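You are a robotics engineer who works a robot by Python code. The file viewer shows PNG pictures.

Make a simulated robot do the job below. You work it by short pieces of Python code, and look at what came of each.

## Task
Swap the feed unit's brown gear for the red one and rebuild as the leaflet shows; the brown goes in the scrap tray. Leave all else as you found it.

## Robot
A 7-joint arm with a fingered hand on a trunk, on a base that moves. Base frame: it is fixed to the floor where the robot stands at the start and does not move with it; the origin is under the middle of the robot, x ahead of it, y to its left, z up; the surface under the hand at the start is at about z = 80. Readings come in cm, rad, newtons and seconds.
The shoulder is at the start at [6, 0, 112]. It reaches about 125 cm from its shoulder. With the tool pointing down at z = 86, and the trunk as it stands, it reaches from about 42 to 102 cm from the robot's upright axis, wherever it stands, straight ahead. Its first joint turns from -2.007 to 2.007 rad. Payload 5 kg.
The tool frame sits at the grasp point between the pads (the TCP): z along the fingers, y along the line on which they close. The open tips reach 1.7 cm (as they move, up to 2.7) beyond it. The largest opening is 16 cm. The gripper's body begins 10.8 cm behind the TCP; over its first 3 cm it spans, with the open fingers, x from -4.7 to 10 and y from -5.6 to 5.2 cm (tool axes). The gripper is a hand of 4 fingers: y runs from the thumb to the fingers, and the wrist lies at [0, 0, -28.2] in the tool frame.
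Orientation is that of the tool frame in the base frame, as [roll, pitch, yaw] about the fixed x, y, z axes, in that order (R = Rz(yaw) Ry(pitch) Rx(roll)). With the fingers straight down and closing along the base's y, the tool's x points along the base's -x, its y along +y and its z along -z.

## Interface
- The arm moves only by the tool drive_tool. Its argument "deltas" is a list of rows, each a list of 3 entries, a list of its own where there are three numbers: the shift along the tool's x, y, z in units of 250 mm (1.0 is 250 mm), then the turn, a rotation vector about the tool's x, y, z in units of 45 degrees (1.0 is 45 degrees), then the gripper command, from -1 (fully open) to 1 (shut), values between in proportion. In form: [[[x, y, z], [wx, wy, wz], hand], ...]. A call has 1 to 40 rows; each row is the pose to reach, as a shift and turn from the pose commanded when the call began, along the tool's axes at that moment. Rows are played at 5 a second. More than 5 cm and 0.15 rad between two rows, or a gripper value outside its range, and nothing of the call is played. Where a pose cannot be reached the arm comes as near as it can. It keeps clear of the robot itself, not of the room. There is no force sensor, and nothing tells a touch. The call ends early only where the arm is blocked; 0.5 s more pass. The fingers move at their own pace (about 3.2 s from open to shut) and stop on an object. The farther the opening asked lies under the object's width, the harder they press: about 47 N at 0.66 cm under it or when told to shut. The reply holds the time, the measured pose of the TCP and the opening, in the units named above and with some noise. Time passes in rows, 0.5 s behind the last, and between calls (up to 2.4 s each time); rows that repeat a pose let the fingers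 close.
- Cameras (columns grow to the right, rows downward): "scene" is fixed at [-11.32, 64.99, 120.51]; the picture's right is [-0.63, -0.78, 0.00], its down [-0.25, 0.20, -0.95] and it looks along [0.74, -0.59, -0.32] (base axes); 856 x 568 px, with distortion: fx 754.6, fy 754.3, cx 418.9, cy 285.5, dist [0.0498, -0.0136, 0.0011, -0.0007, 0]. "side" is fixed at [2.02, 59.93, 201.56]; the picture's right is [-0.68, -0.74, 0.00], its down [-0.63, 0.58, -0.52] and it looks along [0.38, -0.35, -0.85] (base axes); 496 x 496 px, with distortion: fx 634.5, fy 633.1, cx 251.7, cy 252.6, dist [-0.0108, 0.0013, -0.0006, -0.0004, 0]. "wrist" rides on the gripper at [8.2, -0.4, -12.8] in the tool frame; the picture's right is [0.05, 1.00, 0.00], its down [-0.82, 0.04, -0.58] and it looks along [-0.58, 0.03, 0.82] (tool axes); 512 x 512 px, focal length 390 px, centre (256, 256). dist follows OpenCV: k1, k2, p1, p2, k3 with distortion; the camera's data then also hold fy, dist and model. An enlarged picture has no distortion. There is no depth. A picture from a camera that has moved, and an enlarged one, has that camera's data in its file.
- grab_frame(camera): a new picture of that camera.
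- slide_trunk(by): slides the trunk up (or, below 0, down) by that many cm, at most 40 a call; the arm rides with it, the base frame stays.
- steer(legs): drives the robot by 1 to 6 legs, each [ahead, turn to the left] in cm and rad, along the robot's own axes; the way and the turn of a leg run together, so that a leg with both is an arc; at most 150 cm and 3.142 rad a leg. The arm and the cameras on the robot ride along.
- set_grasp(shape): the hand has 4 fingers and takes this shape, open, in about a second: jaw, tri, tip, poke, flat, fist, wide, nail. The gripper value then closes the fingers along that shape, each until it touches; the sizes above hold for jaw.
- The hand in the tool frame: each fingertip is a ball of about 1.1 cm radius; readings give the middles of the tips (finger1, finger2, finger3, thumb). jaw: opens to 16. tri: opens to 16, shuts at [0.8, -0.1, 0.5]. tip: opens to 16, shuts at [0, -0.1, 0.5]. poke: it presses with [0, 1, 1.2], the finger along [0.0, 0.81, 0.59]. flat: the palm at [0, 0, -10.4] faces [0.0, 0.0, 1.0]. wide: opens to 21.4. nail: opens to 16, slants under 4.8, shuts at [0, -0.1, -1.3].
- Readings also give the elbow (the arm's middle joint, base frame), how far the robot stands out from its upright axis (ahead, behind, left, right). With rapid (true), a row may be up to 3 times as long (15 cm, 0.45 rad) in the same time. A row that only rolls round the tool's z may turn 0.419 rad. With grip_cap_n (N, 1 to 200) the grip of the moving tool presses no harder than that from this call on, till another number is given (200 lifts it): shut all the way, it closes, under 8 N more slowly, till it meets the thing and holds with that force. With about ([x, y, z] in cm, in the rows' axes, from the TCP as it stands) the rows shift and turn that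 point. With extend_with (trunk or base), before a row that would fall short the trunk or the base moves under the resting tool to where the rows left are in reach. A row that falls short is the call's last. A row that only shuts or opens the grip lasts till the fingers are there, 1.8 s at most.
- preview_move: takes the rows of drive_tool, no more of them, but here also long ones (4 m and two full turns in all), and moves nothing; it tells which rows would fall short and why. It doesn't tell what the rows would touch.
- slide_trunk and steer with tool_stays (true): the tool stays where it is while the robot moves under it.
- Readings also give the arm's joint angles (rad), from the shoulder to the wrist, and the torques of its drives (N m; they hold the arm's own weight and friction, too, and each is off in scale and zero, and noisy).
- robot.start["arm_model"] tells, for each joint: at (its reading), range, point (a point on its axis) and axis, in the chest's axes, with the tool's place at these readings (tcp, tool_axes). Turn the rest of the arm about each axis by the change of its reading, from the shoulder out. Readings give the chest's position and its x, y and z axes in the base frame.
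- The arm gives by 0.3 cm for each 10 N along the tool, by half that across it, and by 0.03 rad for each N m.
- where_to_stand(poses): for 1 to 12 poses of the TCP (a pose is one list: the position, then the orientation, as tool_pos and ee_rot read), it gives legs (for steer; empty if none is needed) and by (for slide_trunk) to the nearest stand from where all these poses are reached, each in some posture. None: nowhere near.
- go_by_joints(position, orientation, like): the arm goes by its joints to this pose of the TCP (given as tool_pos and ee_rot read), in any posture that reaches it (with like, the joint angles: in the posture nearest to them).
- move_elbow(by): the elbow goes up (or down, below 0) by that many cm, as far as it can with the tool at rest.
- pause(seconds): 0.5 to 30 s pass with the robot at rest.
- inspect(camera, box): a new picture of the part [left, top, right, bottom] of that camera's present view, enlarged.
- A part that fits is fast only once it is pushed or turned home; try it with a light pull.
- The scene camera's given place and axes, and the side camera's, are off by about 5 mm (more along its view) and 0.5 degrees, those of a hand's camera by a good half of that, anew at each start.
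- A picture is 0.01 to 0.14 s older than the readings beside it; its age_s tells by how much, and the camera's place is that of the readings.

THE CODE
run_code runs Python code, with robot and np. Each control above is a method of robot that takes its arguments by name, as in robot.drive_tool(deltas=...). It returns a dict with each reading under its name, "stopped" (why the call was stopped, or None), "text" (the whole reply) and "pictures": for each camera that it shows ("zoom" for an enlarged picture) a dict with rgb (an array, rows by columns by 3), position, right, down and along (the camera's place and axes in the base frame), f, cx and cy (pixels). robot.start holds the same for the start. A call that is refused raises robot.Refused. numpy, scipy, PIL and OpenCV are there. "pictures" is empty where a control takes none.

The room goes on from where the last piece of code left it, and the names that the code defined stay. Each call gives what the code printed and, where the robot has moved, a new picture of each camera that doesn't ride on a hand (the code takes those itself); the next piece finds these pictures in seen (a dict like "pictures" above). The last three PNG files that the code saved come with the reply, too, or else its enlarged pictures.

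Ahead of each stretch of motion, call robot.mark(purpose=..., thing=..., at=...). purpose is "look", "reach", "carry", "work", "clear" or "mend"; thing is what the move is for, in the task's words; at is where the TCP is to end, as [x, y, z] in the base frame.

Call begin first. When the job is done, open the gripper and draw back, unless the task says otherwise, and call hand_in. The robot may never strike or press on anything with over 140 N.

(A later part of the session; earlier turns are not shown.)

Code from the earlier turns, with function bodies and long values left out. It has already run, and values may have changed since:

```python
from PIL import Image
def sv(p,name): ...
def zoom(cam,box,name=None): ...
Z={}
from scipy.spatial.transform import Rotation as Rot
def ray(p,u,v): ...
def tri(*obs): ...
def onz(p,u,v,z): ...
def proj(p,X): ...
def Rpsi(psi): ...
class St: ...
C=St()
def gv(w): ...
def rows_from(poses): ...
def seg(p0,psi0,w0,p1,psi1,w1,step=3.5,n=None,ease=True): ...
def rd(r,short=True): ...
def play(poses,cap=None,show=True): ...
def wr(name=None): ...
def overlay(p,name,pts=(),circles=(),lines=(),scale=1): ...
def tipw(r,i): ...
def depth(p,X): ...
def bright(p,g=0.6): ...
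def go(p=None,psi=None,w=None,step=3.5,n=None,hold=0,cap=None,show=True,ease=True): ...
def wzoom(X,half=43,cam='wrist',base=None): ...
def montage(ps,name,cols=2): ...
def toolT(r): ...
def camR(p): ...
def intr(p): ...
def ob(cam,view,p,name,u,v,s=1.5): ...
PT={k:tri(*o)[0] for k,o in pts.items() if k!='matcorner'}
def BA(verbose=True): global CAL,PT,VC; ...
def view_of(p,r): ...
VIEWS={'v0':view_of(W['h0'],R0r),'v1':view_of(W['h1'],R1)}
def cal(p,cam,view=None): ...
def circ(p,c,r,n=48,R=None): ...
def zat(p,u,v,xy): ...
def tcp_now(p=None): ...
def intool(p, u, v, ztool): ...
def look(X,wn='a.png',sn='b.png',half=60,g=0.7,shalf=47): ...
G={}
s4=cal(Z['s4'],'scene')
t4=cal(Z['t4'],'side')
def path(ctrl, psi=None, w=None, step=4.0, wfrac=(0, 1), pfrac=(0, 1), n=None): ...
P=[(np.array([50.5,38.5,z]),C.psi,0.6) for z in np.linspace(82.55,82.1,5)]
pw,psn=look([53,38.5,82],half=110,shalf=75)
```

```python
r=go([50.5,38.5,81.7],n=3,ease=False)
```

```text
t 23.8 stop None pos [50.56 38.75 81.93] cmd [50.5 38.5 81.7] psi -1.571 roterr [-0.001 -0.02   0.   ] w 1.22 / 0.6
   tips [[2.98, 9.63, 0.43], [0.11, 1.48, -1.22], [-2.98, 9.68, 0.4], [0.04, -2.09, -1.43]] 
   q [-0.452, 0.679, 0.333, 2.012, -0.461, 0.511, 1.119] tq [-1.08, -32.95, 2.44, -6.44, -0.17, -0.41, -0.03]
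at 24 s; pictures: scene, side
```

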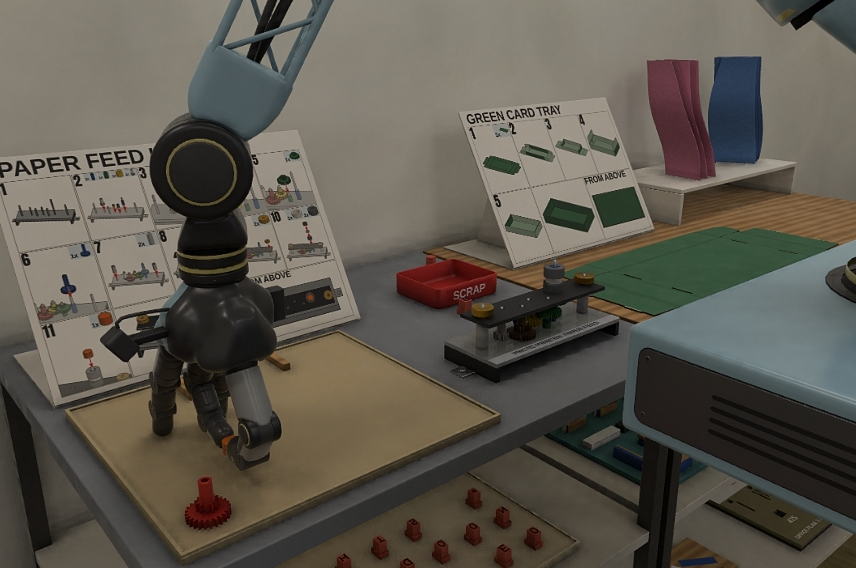

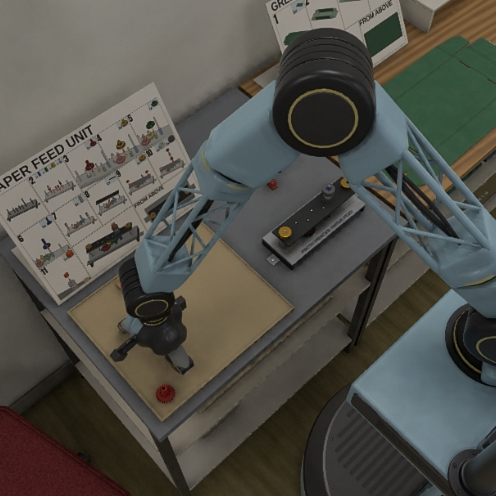

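```python
r=go([49.3,38.5,81.5],n=4,ease=False)
```

```text
t 24.9 stop None pos [49.58 38.73 81.73] cmd [49.3 38.5 81.5] psi -1.571 roterr [-0.002 -0.022 -0.002] w 1.22 / 0.6
   tips [[3.04, 9.9, 0.28], [0.11, 1.48, -1.22], [-3.06, 9.95, 0.14], [0.04, -2.09, -1.43]] 
   q [-0.471, 0.67, 0.321, 2.035, -0.464, 0.492, 1.14] tq [-2.5, -31.62, 3.92, -4.81, 0.35, 0.06, -0.11]
at 25 s; pictures: scene, side
```

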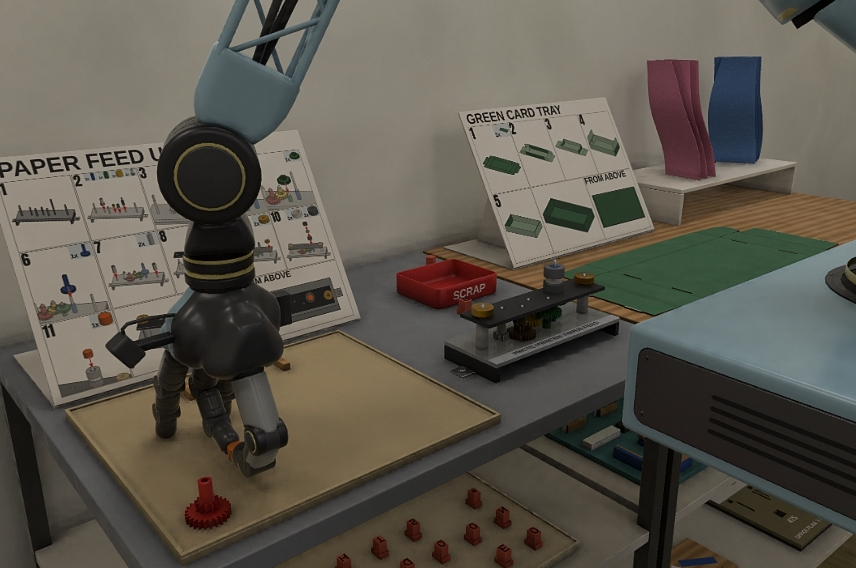

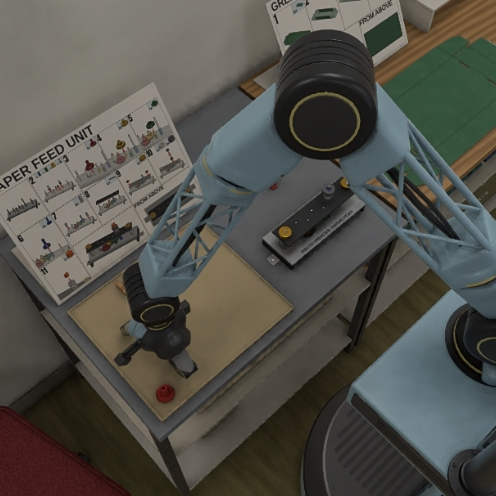

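```python
C.tilt=0.0
def Rof(psi,tilt): return Rpsi(psi)@Rot.from_rotvec([-tilt,0,0]).as_matrix()
def rows_from(poses):
    R0=Rof(C.psi,C.tilt); out=[]
    for q in poses:
        p,psi,w=q[:3]; tl=q[3] if len(q)>3 else C.tilt
        d=R0.T@(np.array(p)-C.p)/25.0
        if tl==0 and C.tilt==0: rv=np.array([0,0,-(psi-C.psi)])
        else: rv=Rot.from_matrix(R0.T@Rof(psi,tl)).as_rotvec()
        out.append([[float(x) for x in d],[float(x) for x in rv/(np.pi/4)],gv(w)])
    return out
def rd(r):
    e=Rot.from_euler('xyz',r['ee_rot']).as_matrix()
    err=Rot.from_matrix(e@Rof(C.psi,C.tilt).T).as_rotvec()
    print('t',r['time_s'],'stop',r['stopped'],'pos',np.array(r['tool_pos']),'cmd',C.p,'psi %.3f tilt %.3f'%(C.psi,C.tilt),'roterr',err,'w',r['grip_width'],'/',round(C.w,2))
    print('   tips',r['fingertips'],'\n   q',r['joint angles'],'tq',r['joint torques'])
def play(poses,cap=None,show=True):
    r=None
    for i in range(0,len(poses),40):
        ch=poses[i:i+40]
        kw={} if cap is None else {'grip_cap_n':cap}
        r=robot.drive_tool(deltas=rows_from(ch),**kw)
        C.p=np.array(ch[-1][0],float);C.psi=ch[-1][1];C.w=ch[-1][2];C.last=r
        if len(ch[-1])>3: C.tilt=ch[-1][3]
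        C.log.append((C.p.copy(),C.psi,C.w,{k:v for k,v in r.items() if k!='pictures'},C.tilt))
        if r['stopped']:
            print('STOPPED',r['text']); rd(r); raise RuntimeError('stopped')
    if show: rd(r)
    return r
def with_tilt(P,t1,frac=(0,1),t0=None):
    t0=C.tilt if t0 is None else t0; n=len(P); o=[]
    for i,q in enumerate(P):
        t=np.clip(((i+1)/n-frac[0])/(frac[1]-frac[0]),0,1); o.append((*q[:3],t0+(t1-t0)*t*t*(3-2*t)))
    return o
P=with_tilt(seg(C.p,C.psi,C.w,[49.6,38.5,80.88],C.psi,C.w,n=6),0.13,(0,0.8))
r=play(P)
pw,psn=look([49.5,38.5,81.5],half=80,shalf=60)
```

```text
t 26.5 stop None pos [49.63 38.73 80.93] cmd [49.6  38.5  80.88] psi -1.571 tilt 0.130 roterr [-0.003 -0.001 -0.001] w 1.23 / 0.6
   tips [[2.98, 9.54, 0.36], [0.11, 1.48, -1.22], [-3.07, 9.59, 0.41], [0.04, -2.09, -1.43]] 
   q [-0.623, 0.648, 0.175, 2.089, -0.562, 0.372, 1.281] tq [-1.97, -34.77, 0.94, -6.85, -0.29, -0.33, 0.0]
tcp(cam) [49.552 38.478 80.867] diff [-0.048 -0.022 -0.013]
at 26 s; pictures: scene, side, a.png, b.png
```

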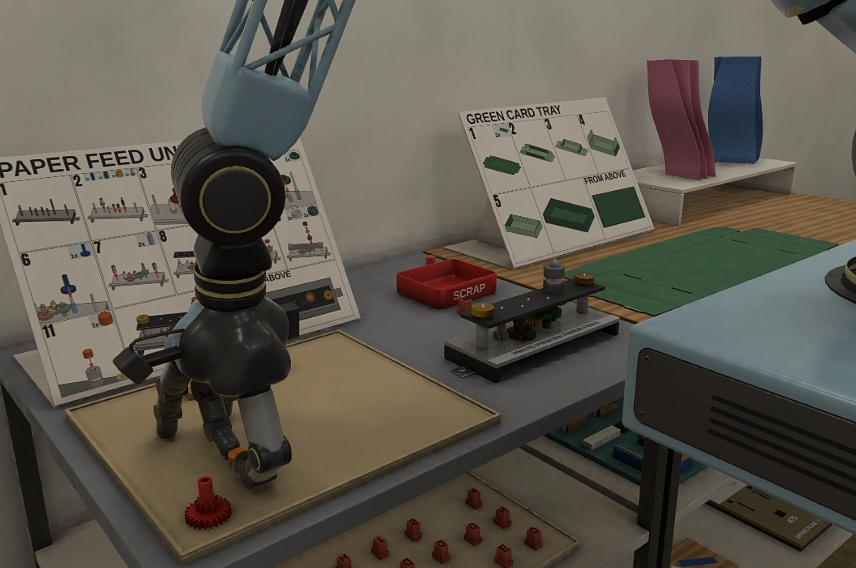

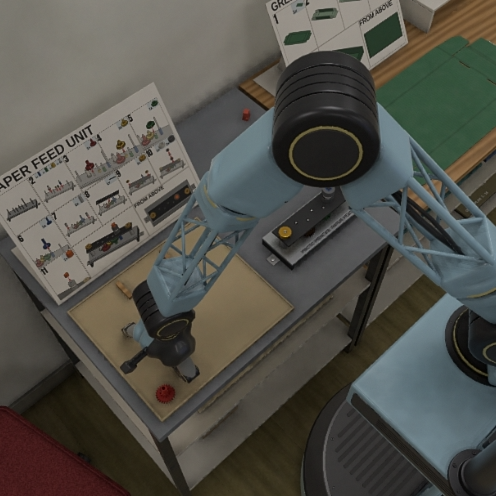

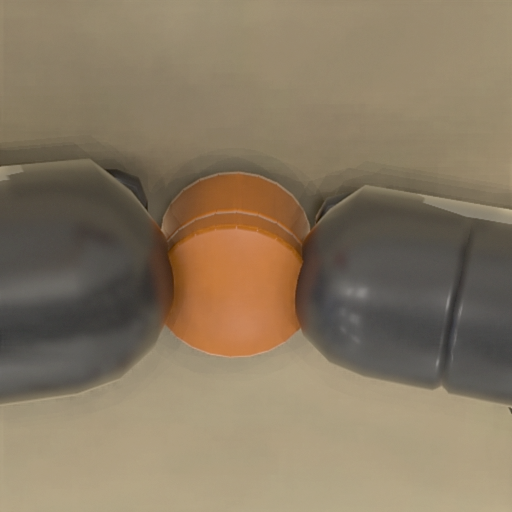

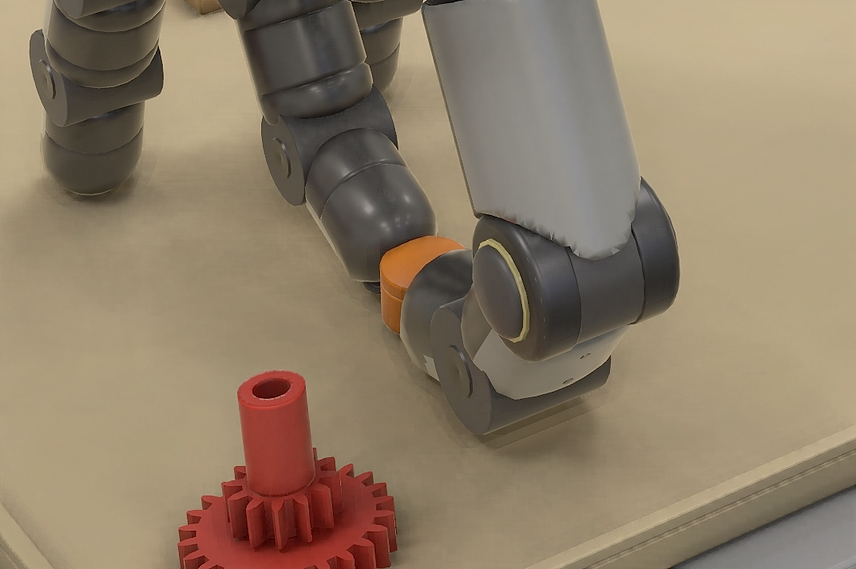

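```python
robot.mark(purpose='clear',thing='orange cap',at=[49.6,38.5,84])
r=go(w=2.3,n=1,hold=1)
P=with_tilt(seg(C.p,C.psi,C.w,[49.6,38.5,84.0],C.psi,3.0,n=5),0.0,(0.3,1))
r=play(P)
pw,psn=look([49.5,38.5,81.5],half=80,shalf=60)
```

```text
t 28.1 stop None pos [49.65 38.74 80.94] cmd [49.6  38.5  80.88] psi -1.571 tilt 0.130 roterr [-0.003 -0.001 -0.001] w 2.44 / 2.3
   tips [[2.94, 9.73, 0.41], [0.0, 2.09, -1.16], [-3.07, 9.59, 0.41], [-0.03, -2.71, -1.42]] 
   q [-0.623, 0.648, 0.175, 2.089, -0.562, 0.372, 1.279] tq [-1.52, -33.07, 2.33, -6.03, 0.2, -0.23, -0.02]
t 29.6 stop None pos [49.5  38.78 83.94] cmd [49.6 38.5 84. ] psi -1.571 tilt 0.000 roterr [-0.002 -0.004 -0.001] w 2.94 / 3.0
   tips [[3.01, 12.54, -1.5], [0.01, 2.49, -1.14], [-3.0, 12.45, -1.41], [-0.03, -2.71, -1.42]] 
   q [-0.438, 0.639, 0.354, 2.025, -0.417, 0.546, 1.089] tq [-1.1, -35.92, 3.8, -8.46, -0.01, -0.27, -0.09]
tcp(cam) [49.672 38.514 84.017] diff [0.072 0.014 0.017]
at 30 s; pictures: scene, side, a.png, b.png
```

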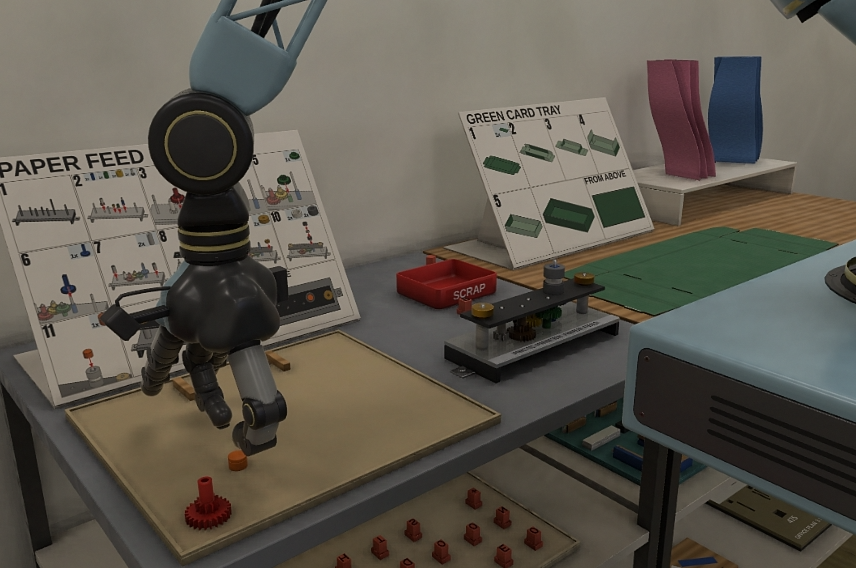

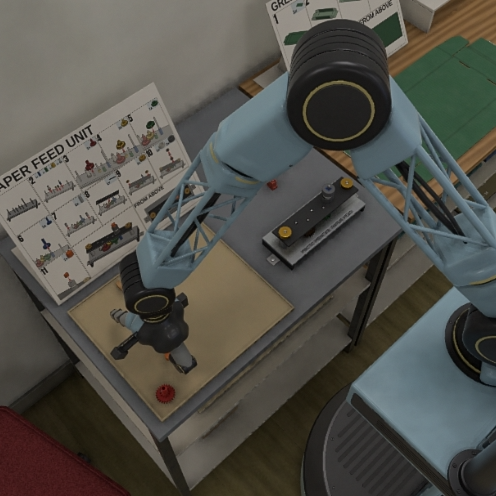

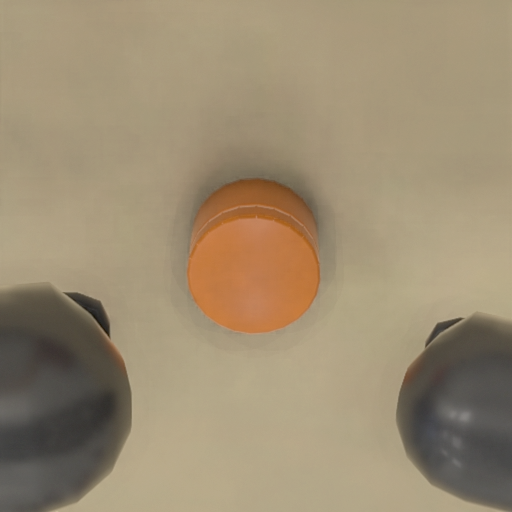

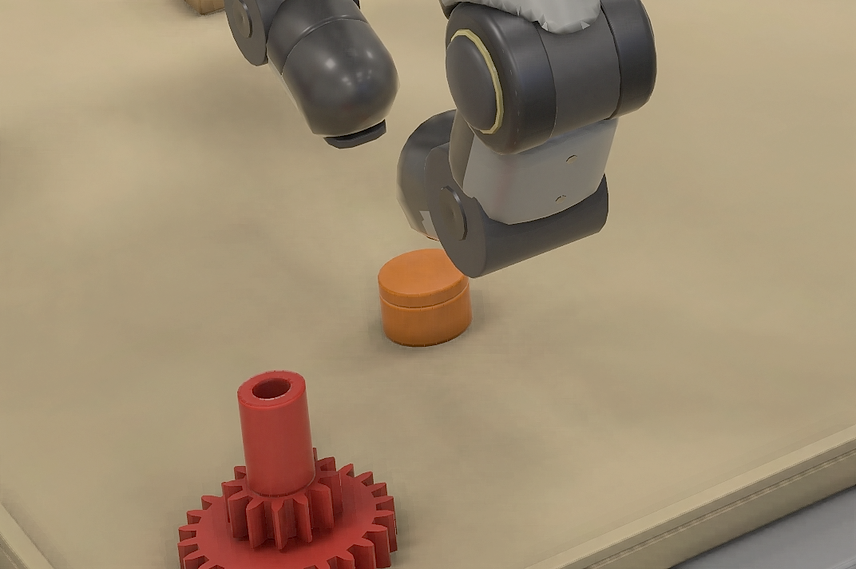

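```python
PL={}
PL['cap']=tri((pw,254,274),(psn,423,273)); print(PL['cap'])
robot.mark(purpose='reach',thing='upper roller',at=[52.9,-10.31,88.92])
r=play(path([[50,34,91],[52.9,5,94.5],[52.9,-10.31,95],[52.9,-10.31,91.5],[52.9,-10.31,88.92]],w=4.0,wfrac=(0,0.5)))
pw,psn=look([52.8,-10.3,90],half=70)
```

```text
(array([49.462, 38.451, 81.908]), [0.0, 0.0])
t 34.4 stop None pos [ 52.9  -10.16  88.93] cmd [ 52.9  -10.31  88.92] psi -1.571 tilt 0.000 roterr [-0.002 -0.002 -0.001] w 3.86 / 4.0
   tips [[3.01, 12.54, -1.5], [-0.01, 3.03, -1.11], [-3.02, 12.14, -1.22], [0.05, -3.18, -1.43]] 
   q [0.525, 0.422, 0.358, 2.276, -0.312, 0.487, 0.08] tq [-2.52, -28.34, 1.23, -8.09, -0.14, -0.42, 0.03]
tcp(cam) [ 52.933 -10.201  88.908] diff [ 0.033  0.109 -0.012]
at 34 s; pictures: scene, side, a.png, b.png
```

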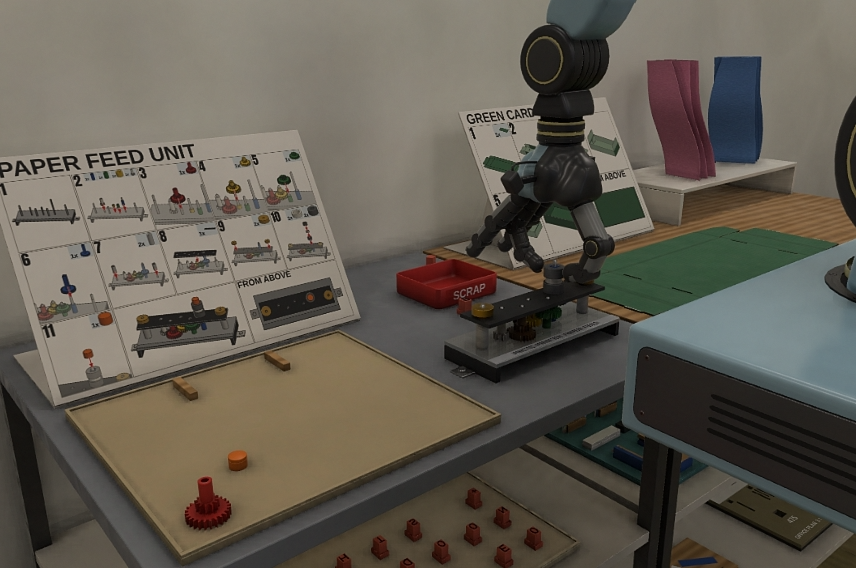

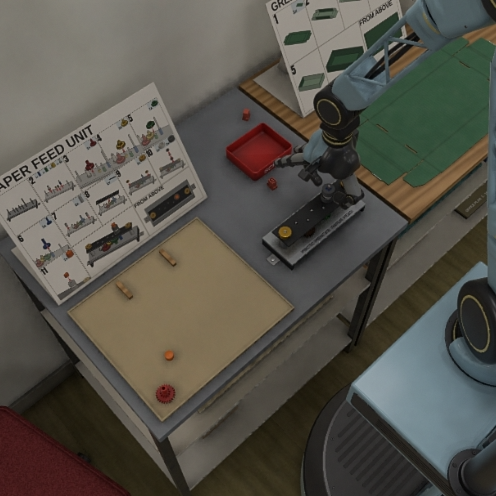

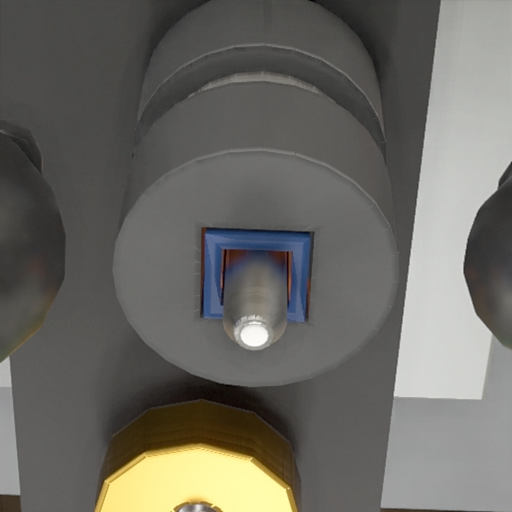

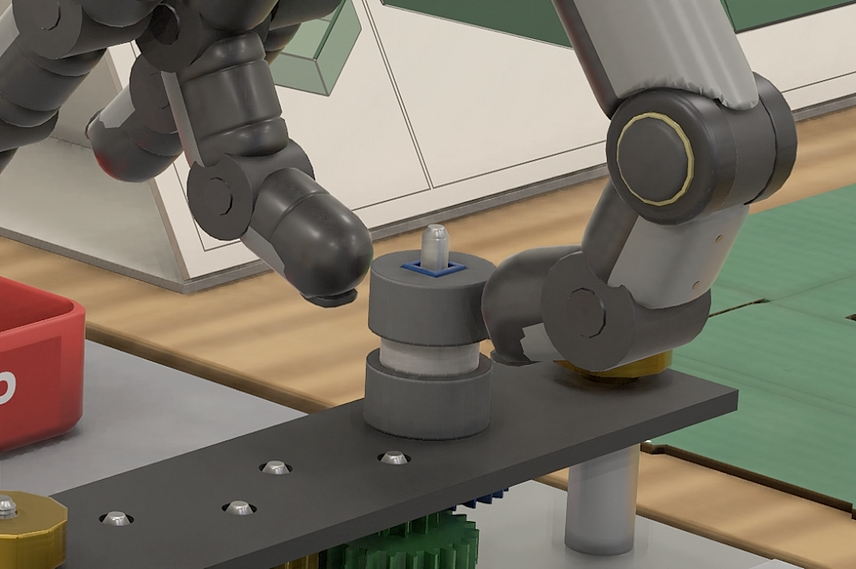

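```python
VIEWS['v2']=view_of(wr(),r); ob('wrist','v2',pw,'blue',253,334,1.5)
SQ0=pw
r=go([52.86,-10.31,88.92],w=0,n=1,hold=1,cap=10)
G['rol2']=(C.p.copy(),C.psi)
pw,psn=look([52.8,-10.3,90],half=70,wn='c.png',sn=None); REF={'rol2':pw}
robot.mark(purpose='carry',thing='upper roller',at=[50.5,34.0,80.8])
r=go([52.86,-10.31,92.3],step=0.8)
pw,psn=look([52.8,-10.3,92],half=80)
```

```text
t 36.1 stop None pos [ 52.94 -10.13  88.91] cmd [ 52.86 -10.31  88.92] psi -1.571 tilt 0.000 roterr [-0.002 -0.002 -0.001] w 2.31 / 0
   tips [[2.97, 10.9, -0.32], [0.05, 2.0, -1.27], [-3.03, 10.84, -0.19], [-0.08, -2.49, -1.41]] 
   q [0.527, 0.421, 0.356, 2.276, -0.312, 0.485, 0.079] tq [-0.99, -28.05, 1.86, -8.19, 0.03, -0.23, -0.04]
tcp(cam) [ 52.951 -10.258  88.831] diff [ 0.091  0.052 -0.089]
t 37.8 stop None pos [ 52.83 -10.28  92.23] cmd [ 52.86 -10.31  92.3 ] psi -1.571 tilt 0.000 roterr [-0.002 -0.004 -0.001] w 2.18 / 0.0
   tips [[2.91, 9.39, 0.53], [0.02, 1.98, -1.28], [-2.98, 9.61, 0.42], [-0.08, -2.49, -1.41]] 
   q [0.56, 0.358, 0.394, 2.265, -0.258, 0.557, 0.031] tq [-1.61, -25.39, 2.43, -9.61, 0.09, -0.24, -0.05]
tcp(cam) [ 52.91  -10.346  92.208] diff [ 0.05  -0.036 -0.092]
at 38 s; pictures: scene, side, c.png, a.png, b.png
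```

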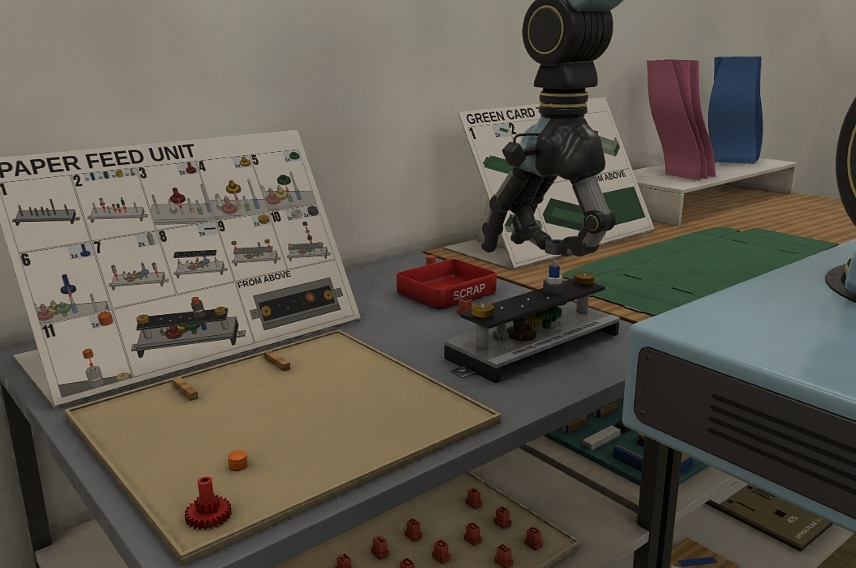

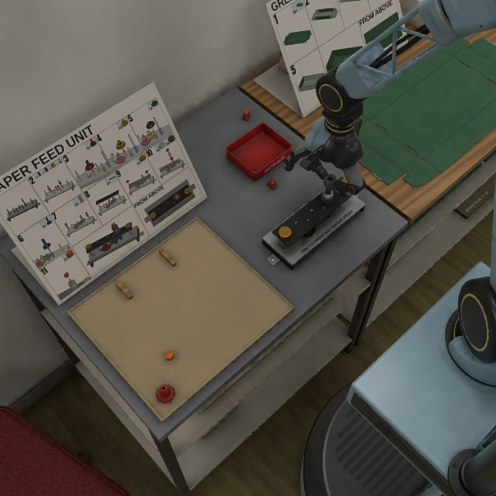

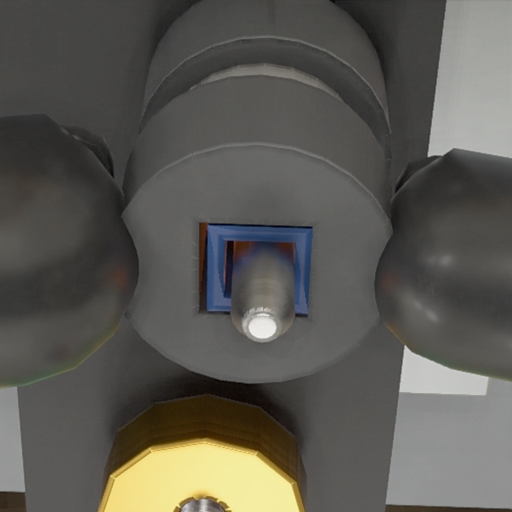

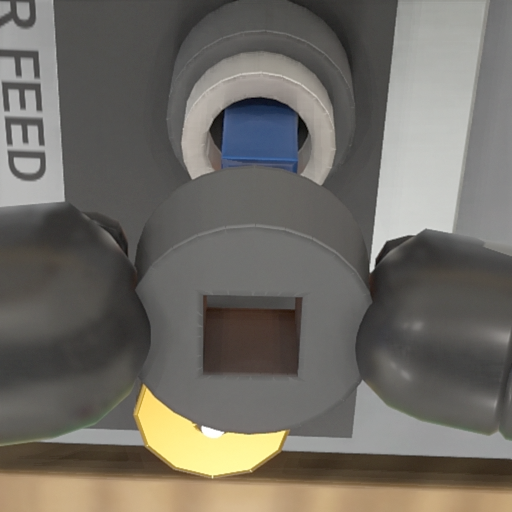

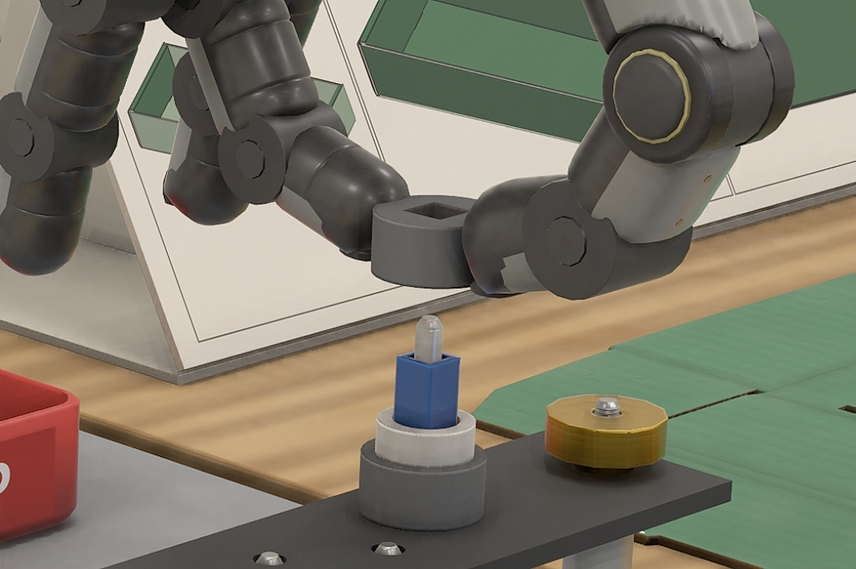

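```python
REF['rol2_up']=pw
P=with_tilt(path([[52.6,0,93.3],[51,22,92],[50.5,34,88],[50.5,34,83],[50.5,34,80.95]]),0.13,(0.3,0.85))
r=play(P)
pw,psn=look([50.4,34,81.5],half=80,shalf=60)
```

```text
t 42.4 stop None pos [50.59 34.14 80.91] cmd [50.5  34.   80.95] psi -1.571 tilt 0.130 roterr [-0.002 -0.001 -0.001] w 2.19 / 0.0
   tips [[2.98, 9.44, 0.43], [0.02, 1.98, -1.28], [-2.98, 9.61, 0.42], [0.1, -2.52, -1.45]] 
   q [-0.555, 0.625, 0.164, 2.152, -0.597, 0.321, 1.248] tq [-1.45, -33.49, 1.61, -6.85, -0.16, -0.46, 0.01]
tcp(cam) [50.401 34.007 80.999] diff [-0.099  0.007  0.049]
at 42 s; pictures: scene, side, a.png, b.png
```

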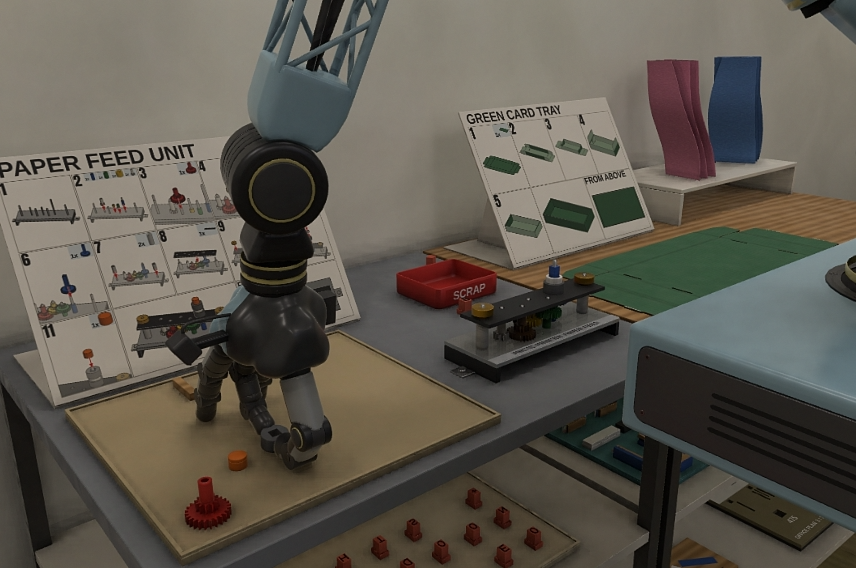

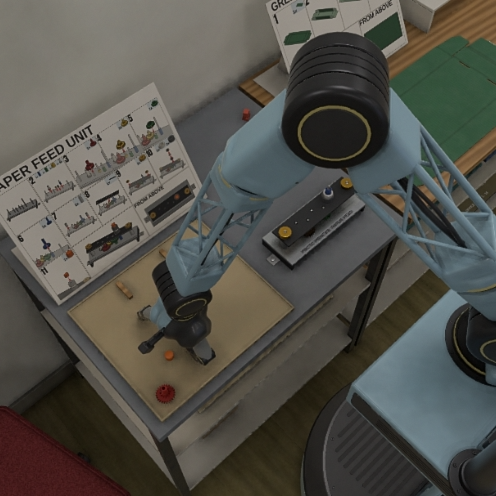

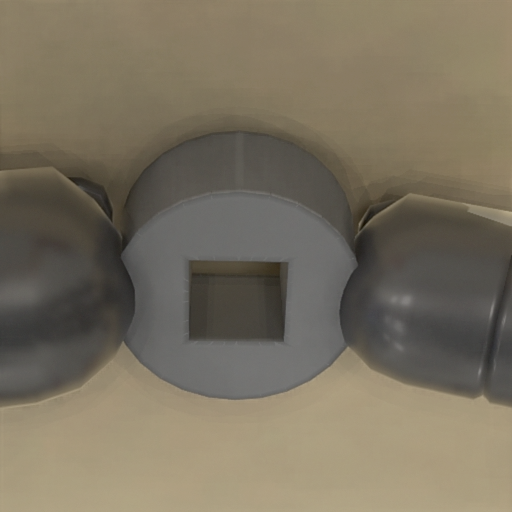

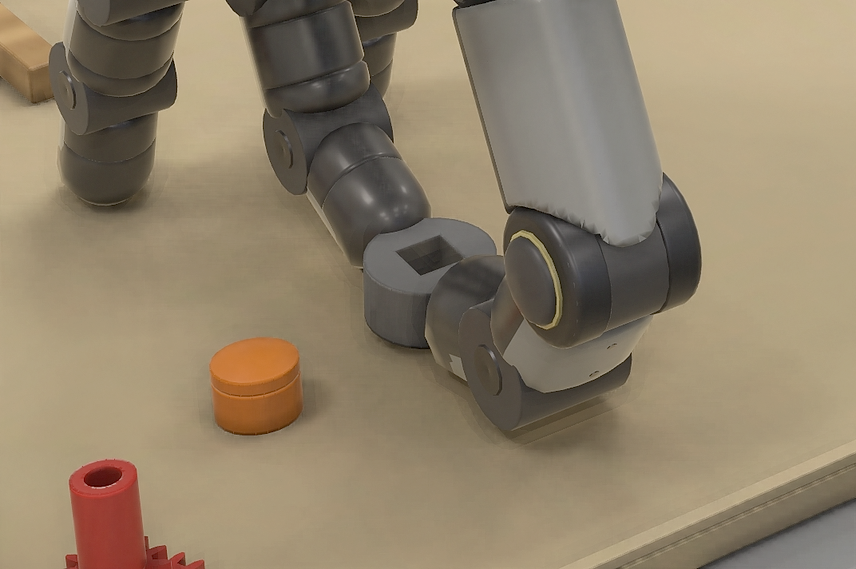

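```python
robot.mark(purpose='clear',thing='upper roller',at=[50.5,34,84])
r=go(w=3.4,n=1,hold=0,show=False)
robot.mark(purpose='reach',thing='white spacer',at=[52.86,-10.31,88.08])
P=with_tilt(path([[50.5,34,84],[50.6,32,91],[52.9,5,94.5],[52.86,-10.31,95],[52.86,-10.31,91.5],[52.86,-10.31,88.08]],w=3.4),0.0,(0.15,0.6))
r=play(P)
pw,psn=look([52.8,-10.3,89],half=70)
zoom('scene',[200,410,320,490],'c.png')
```

```text
t 48.7 stop None pos [ 52.83 -10.07  88.06] cmd [ 52.86 -10.31  88.08] psi -1.571 tilt 0.000 roterr [-0.001  0.001  0.002] w 3.53 / 3.4
   tips [[2.93, 12.47, -1.37], [-0.02, 2.77, -1.2], [-3.03, 12.09, -1.21], [-0.01, -3.04, -1.47]] 
   q [0.499, 0.436, 0.328, 2.278, -0.309, 0.468, 0.077] tq [-2.22, -28.98, 2.12, -7.61, -0.21, -0.42, -0.05]
tcp(cam) [ 52.919 -10.281  88.068] diff [ 0.059  0.029 -0.012]
at 49 s; pictures: scene, side, a.png, b.png, c.png
```

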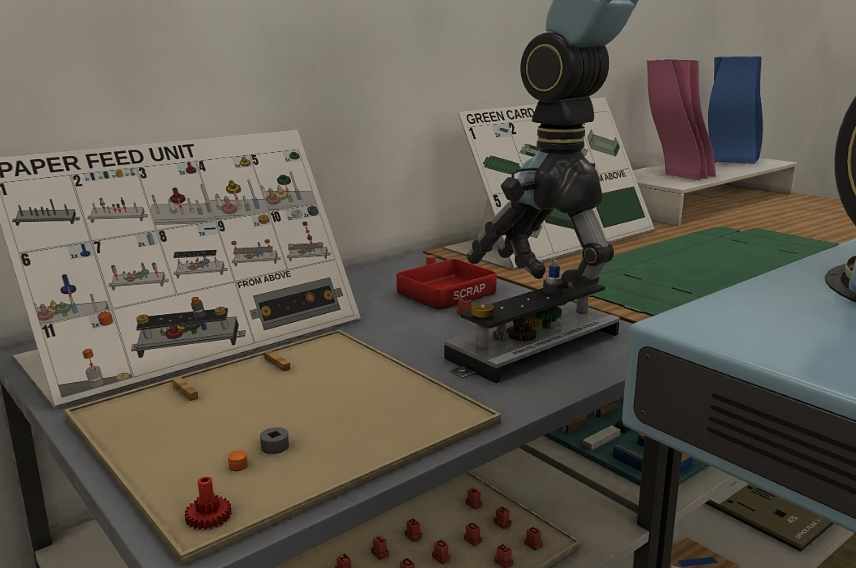

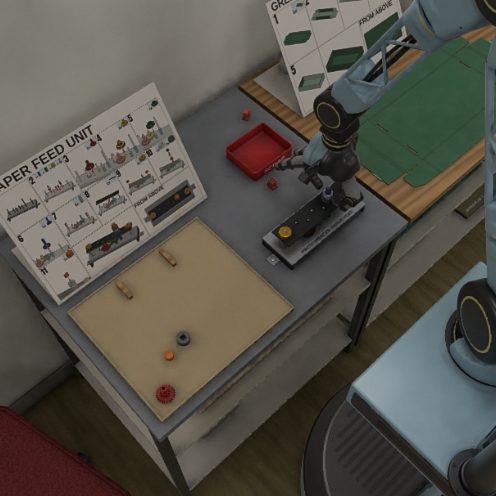

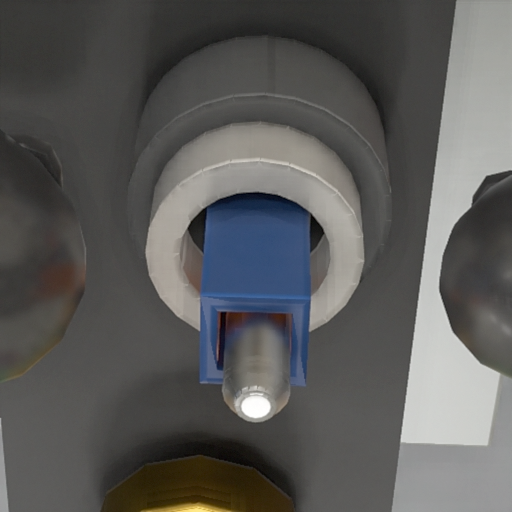

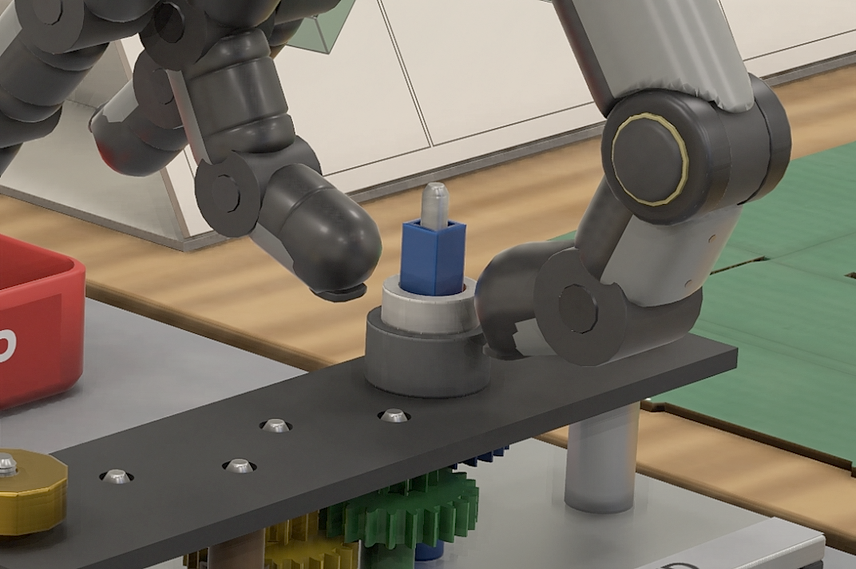

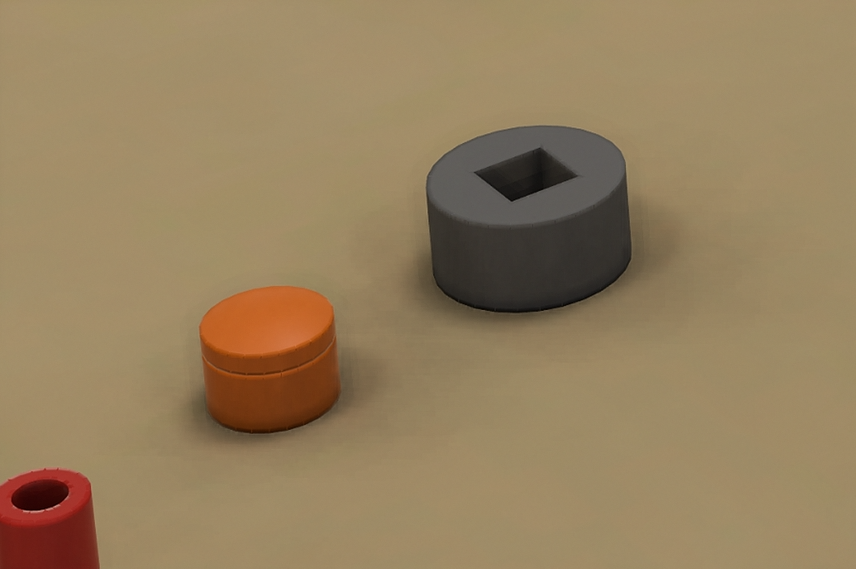

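```python
VIEWS['v3']=view_of(wr(),r); ob('wrist','v3',pw,'blue',255,405,1.5)
f_=C.p+Rpsi(C.psi)@np.array(r['fingertips'][1]); t_=C.p+Rpsi(C.psi)@np.array(r['fingertips'][3])
L=[circ(psn,[52.8,-10.31,88.1],1.4),circ(psn,[f_[0]-0.3,f_[1],88.1],0.6),circ(psn,[t_[0]+0.55,t_[1],88.1],0.65)]
overlay(bright(psn,0.55),'a.png',lines=L,scale=3)
im=Image.open('a.png').crop((800,700,1900,1250)); im.save('a.png')
```

```text
at 49 s; pictures: a.png
```

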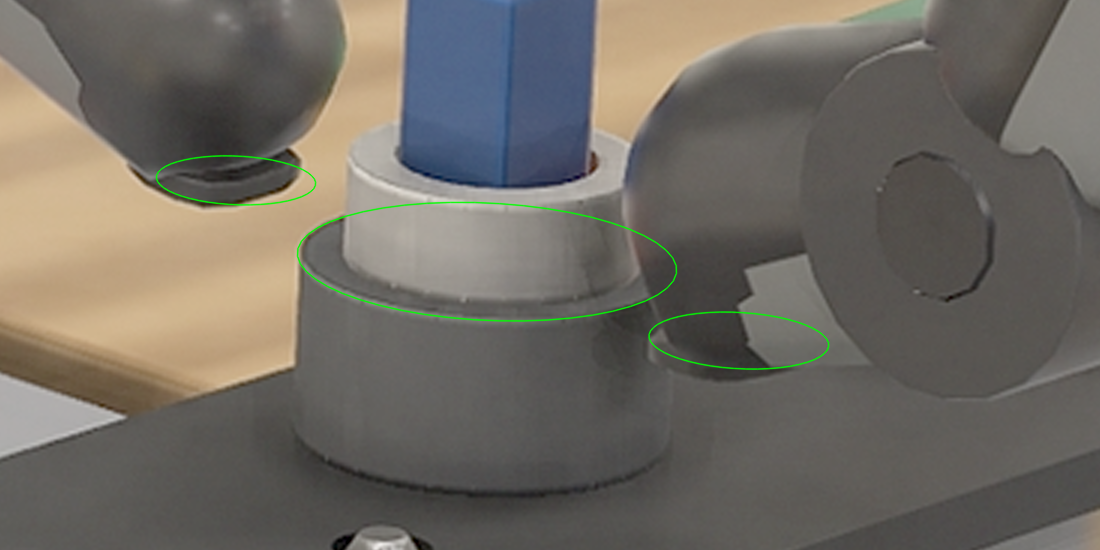

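```python
P=[(np.array([52.82,-10.40,88.25]),C.psi,C.w)]*2+[(np.array([52.82,-10.40,88.25]),C.psi,0.0)]
r=play(P,cap=8)
G['spacer']=(C.p.copy(),C.psi)
pw,psn=look([52.8,-10.3,89],half=70,wn='c.png',sn=None); REF['spacer']=pw
robot.mark(purpose='carry',thing='white spacer',at=[50.5,29.7,81.0])
r=go([52.82,-10.40,92.3],step=1.0)
pw,psn=look([52.8,-10.3,92],half=80)
```

```text
t 50.9 stop None pos [ 52.87 -10.32  88.25] cmd [ 52.82 -10.4   88.25] psi -1.571 tilt 0.000 roterr [-0.001 -0.002  0.001] w 1.38 / 0.0
   tips [[3.02, 11.01, -0.43], [0.02, 1.6, -1.23], [-2.99, 11.1, -0.41], [-0.01, -2.24, -1.4]] 
   q [0.504, 0.433, 0.33, 2.278, -0.307, 0.471, 0.072] tq [-0.96, -27.33, 2.32, -5.86, -0.03, 0.28, -0.06]
tcp(cam) [ 52.921 -10.431  88.125] diff [ 0.101 -0.031 -0.125]
t 52.6 stop None pos [ 52.9  -10.14  92.35] cmd [ 52.82 -10.4   92.3 ] psi -1.571 tilt 0.000 roterr [-0.001 -0.002  0.002] w 1.24 / 0.0
   tips [[3.06, 9.49, 0.4], [-0.04, 1.62, -1.1], [-3.01, 9.48, 0.4], [-0.02, -2.12, -1.43]] 
   q [0.545, 0.356, 0.374, 2.265, -0.246, 0.557, 0.017] tq [-1.49, -25.32, 2.95, -8.8, 0.07, -0.15, -0.06]
tcp(cam) [ 52.944 -10.291  92.16 ] diff [ 0.124  0.109 -0.14 ]
at 53 s; pictures: scene, side, c.png, a.png, b.png
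```

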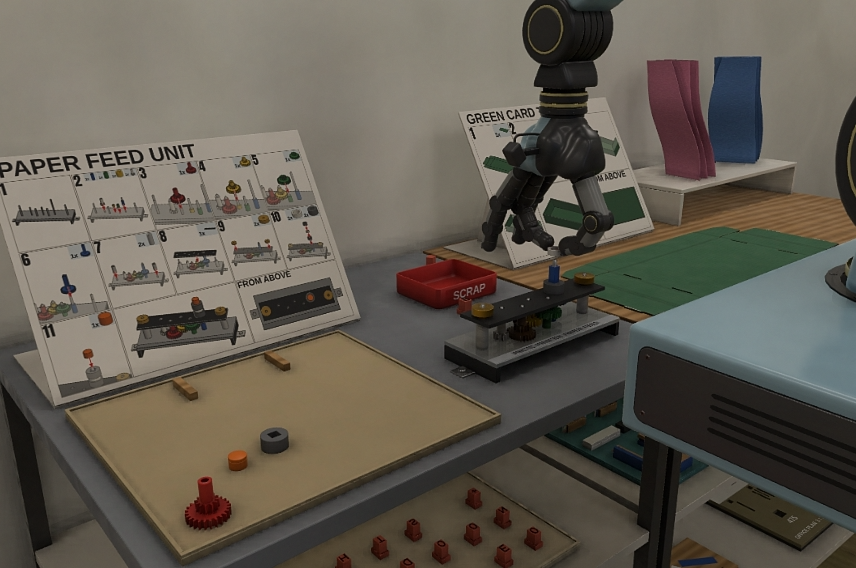

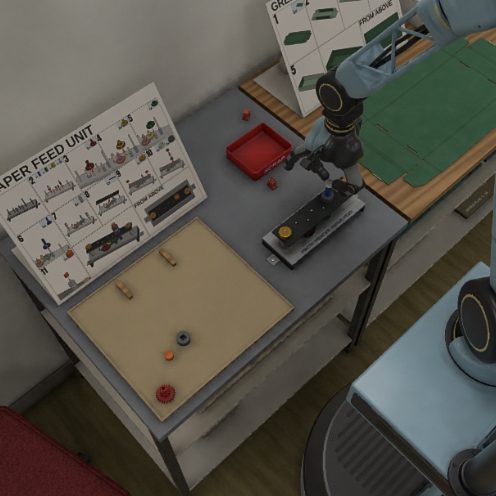

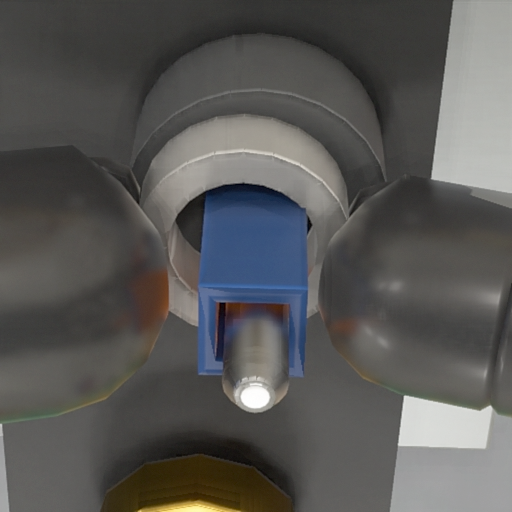

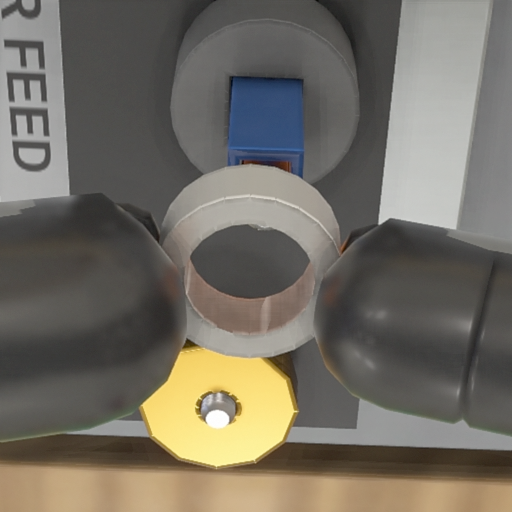

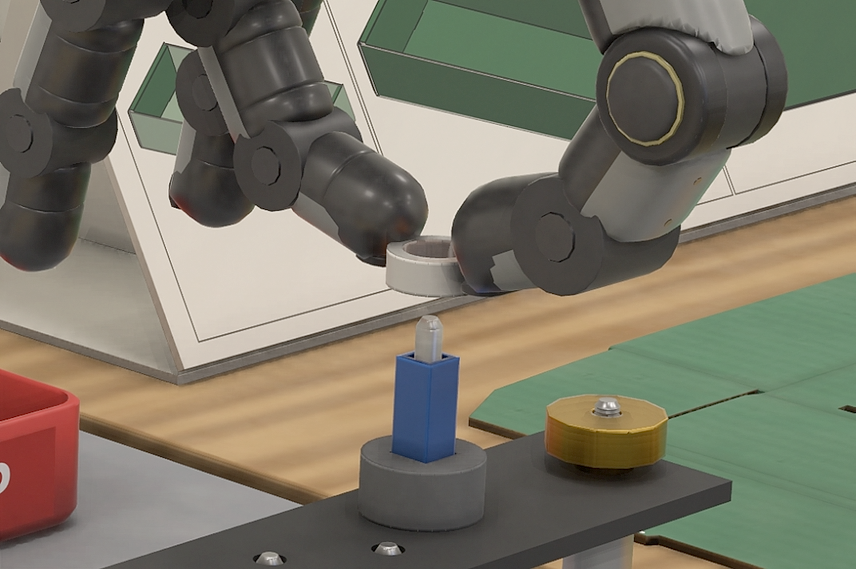

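```python
P=with_tilt(path([[52.6,0,93.3],[51,18,91],[50.5,29.7,87],[50.5,29.7,83],[50.5,29.7,81.0]],step=3.5),0.125,(0.45,0.9))
r=play(P)
pw,psn=look([50.4,29.7,81.5],half=80,shalf=60)
```

```text
t 57.0 stop None pos [50.52 29.75 81.02] cmd [50.5 29.7 81. ] psi -1.571 tilt 0.125 roterr [0.002 0.002 0.003] w 1.27 / 0.0
   tips [[3.06, 9.49, 0.4], [-0.04, 1.62, -1.1], [-3.01, 9.48, 0.4], [-0.02, -2.12, -1.43]] 
   q [-0.511, 0.593, 0.133, 2.215, -0.557, 0.272, 1.148] tq [-1.62, -31.77, 0.08, -5.77, -0.19, -0.51, 0.09]
tcp(cam) [50.49  29.72  81.002] diff [-0.01   0.02   0.002]
at 57 s; pictures: scene, side, a.png, b.png
```

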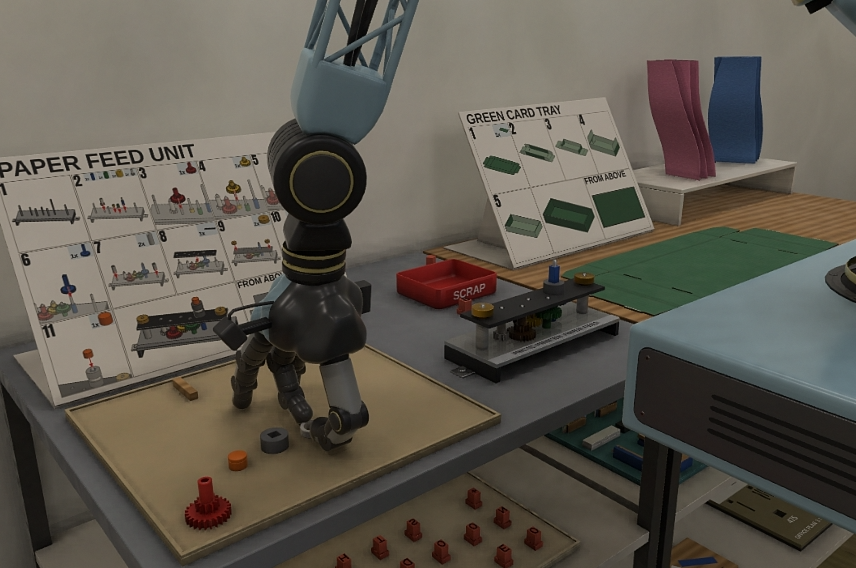

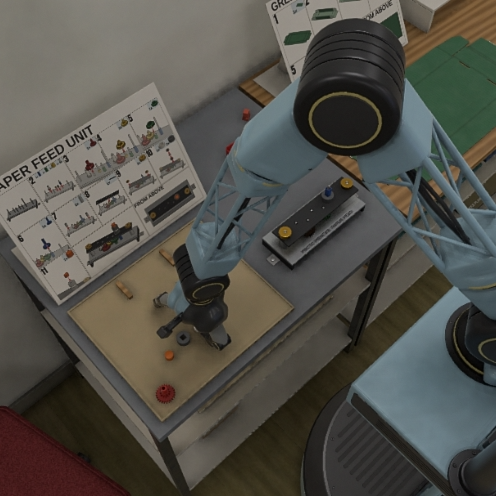

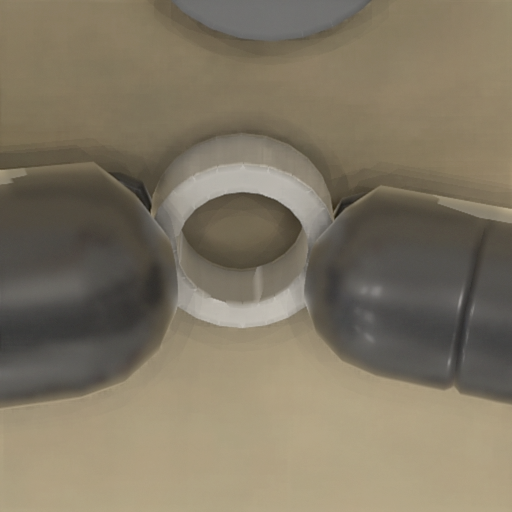

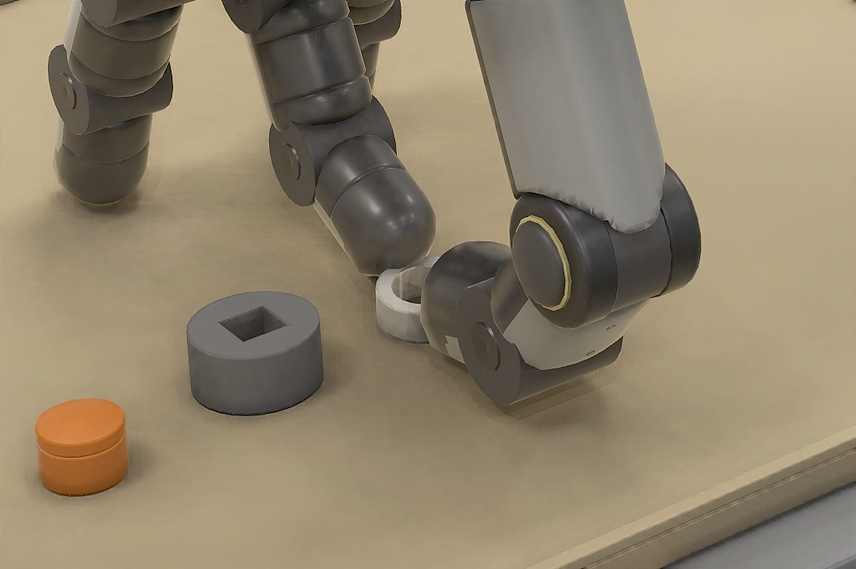

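```python
robot.mark(purpose='clear',thing='white spacer',at=[50.5,29.7,84])
r=go(w=2.8,n=1,hold=0,show=False)
robot.mark(purpose='reach',thing='lower roller',at=[52.82,-10.38,86.85])
P=with_tilt(path([[50.5,29.7,84],[50.6,28,91],[52.8,5,94.5],[52.82,-10.38,95],[52.82,-10.38,91.5],[52.82,-10.38,86.85]],w=3.8,wfrac=(0.1,0.5)),0.0,(0.15,0.6))
r=play(P)
pw,psn=look([52.8,-10.3,88],half=70)
```

```text
t 63.4 stop None pos [ 52.83 -10.23  86.89] cmd [ 52.82 -10.38  86.85] psi -1.571 tilt 0.000 roterr [-0.001 -0.001  0.001] w 3.62 / 3.8
   tips [[3.0, 12.33, -1.26], [0.03, 2.84, -1.12], [-3.04, 12.37, -1.4], [-0.01, -3.08, -1.46]] 
   q [0.463, 0.456, 0.281, 2.281, -0.291, 0.435, 0.054] tq [-1.73, -28.3, 1.94, -7.32, -0.16, -0.36, -0.02]
tcp(cam) [ 52.79  -10.369  86.8  ] diff [-0.03   0.011 -0.05 ]
at 63 s; pictures: scene, side, a.png, b.png
```

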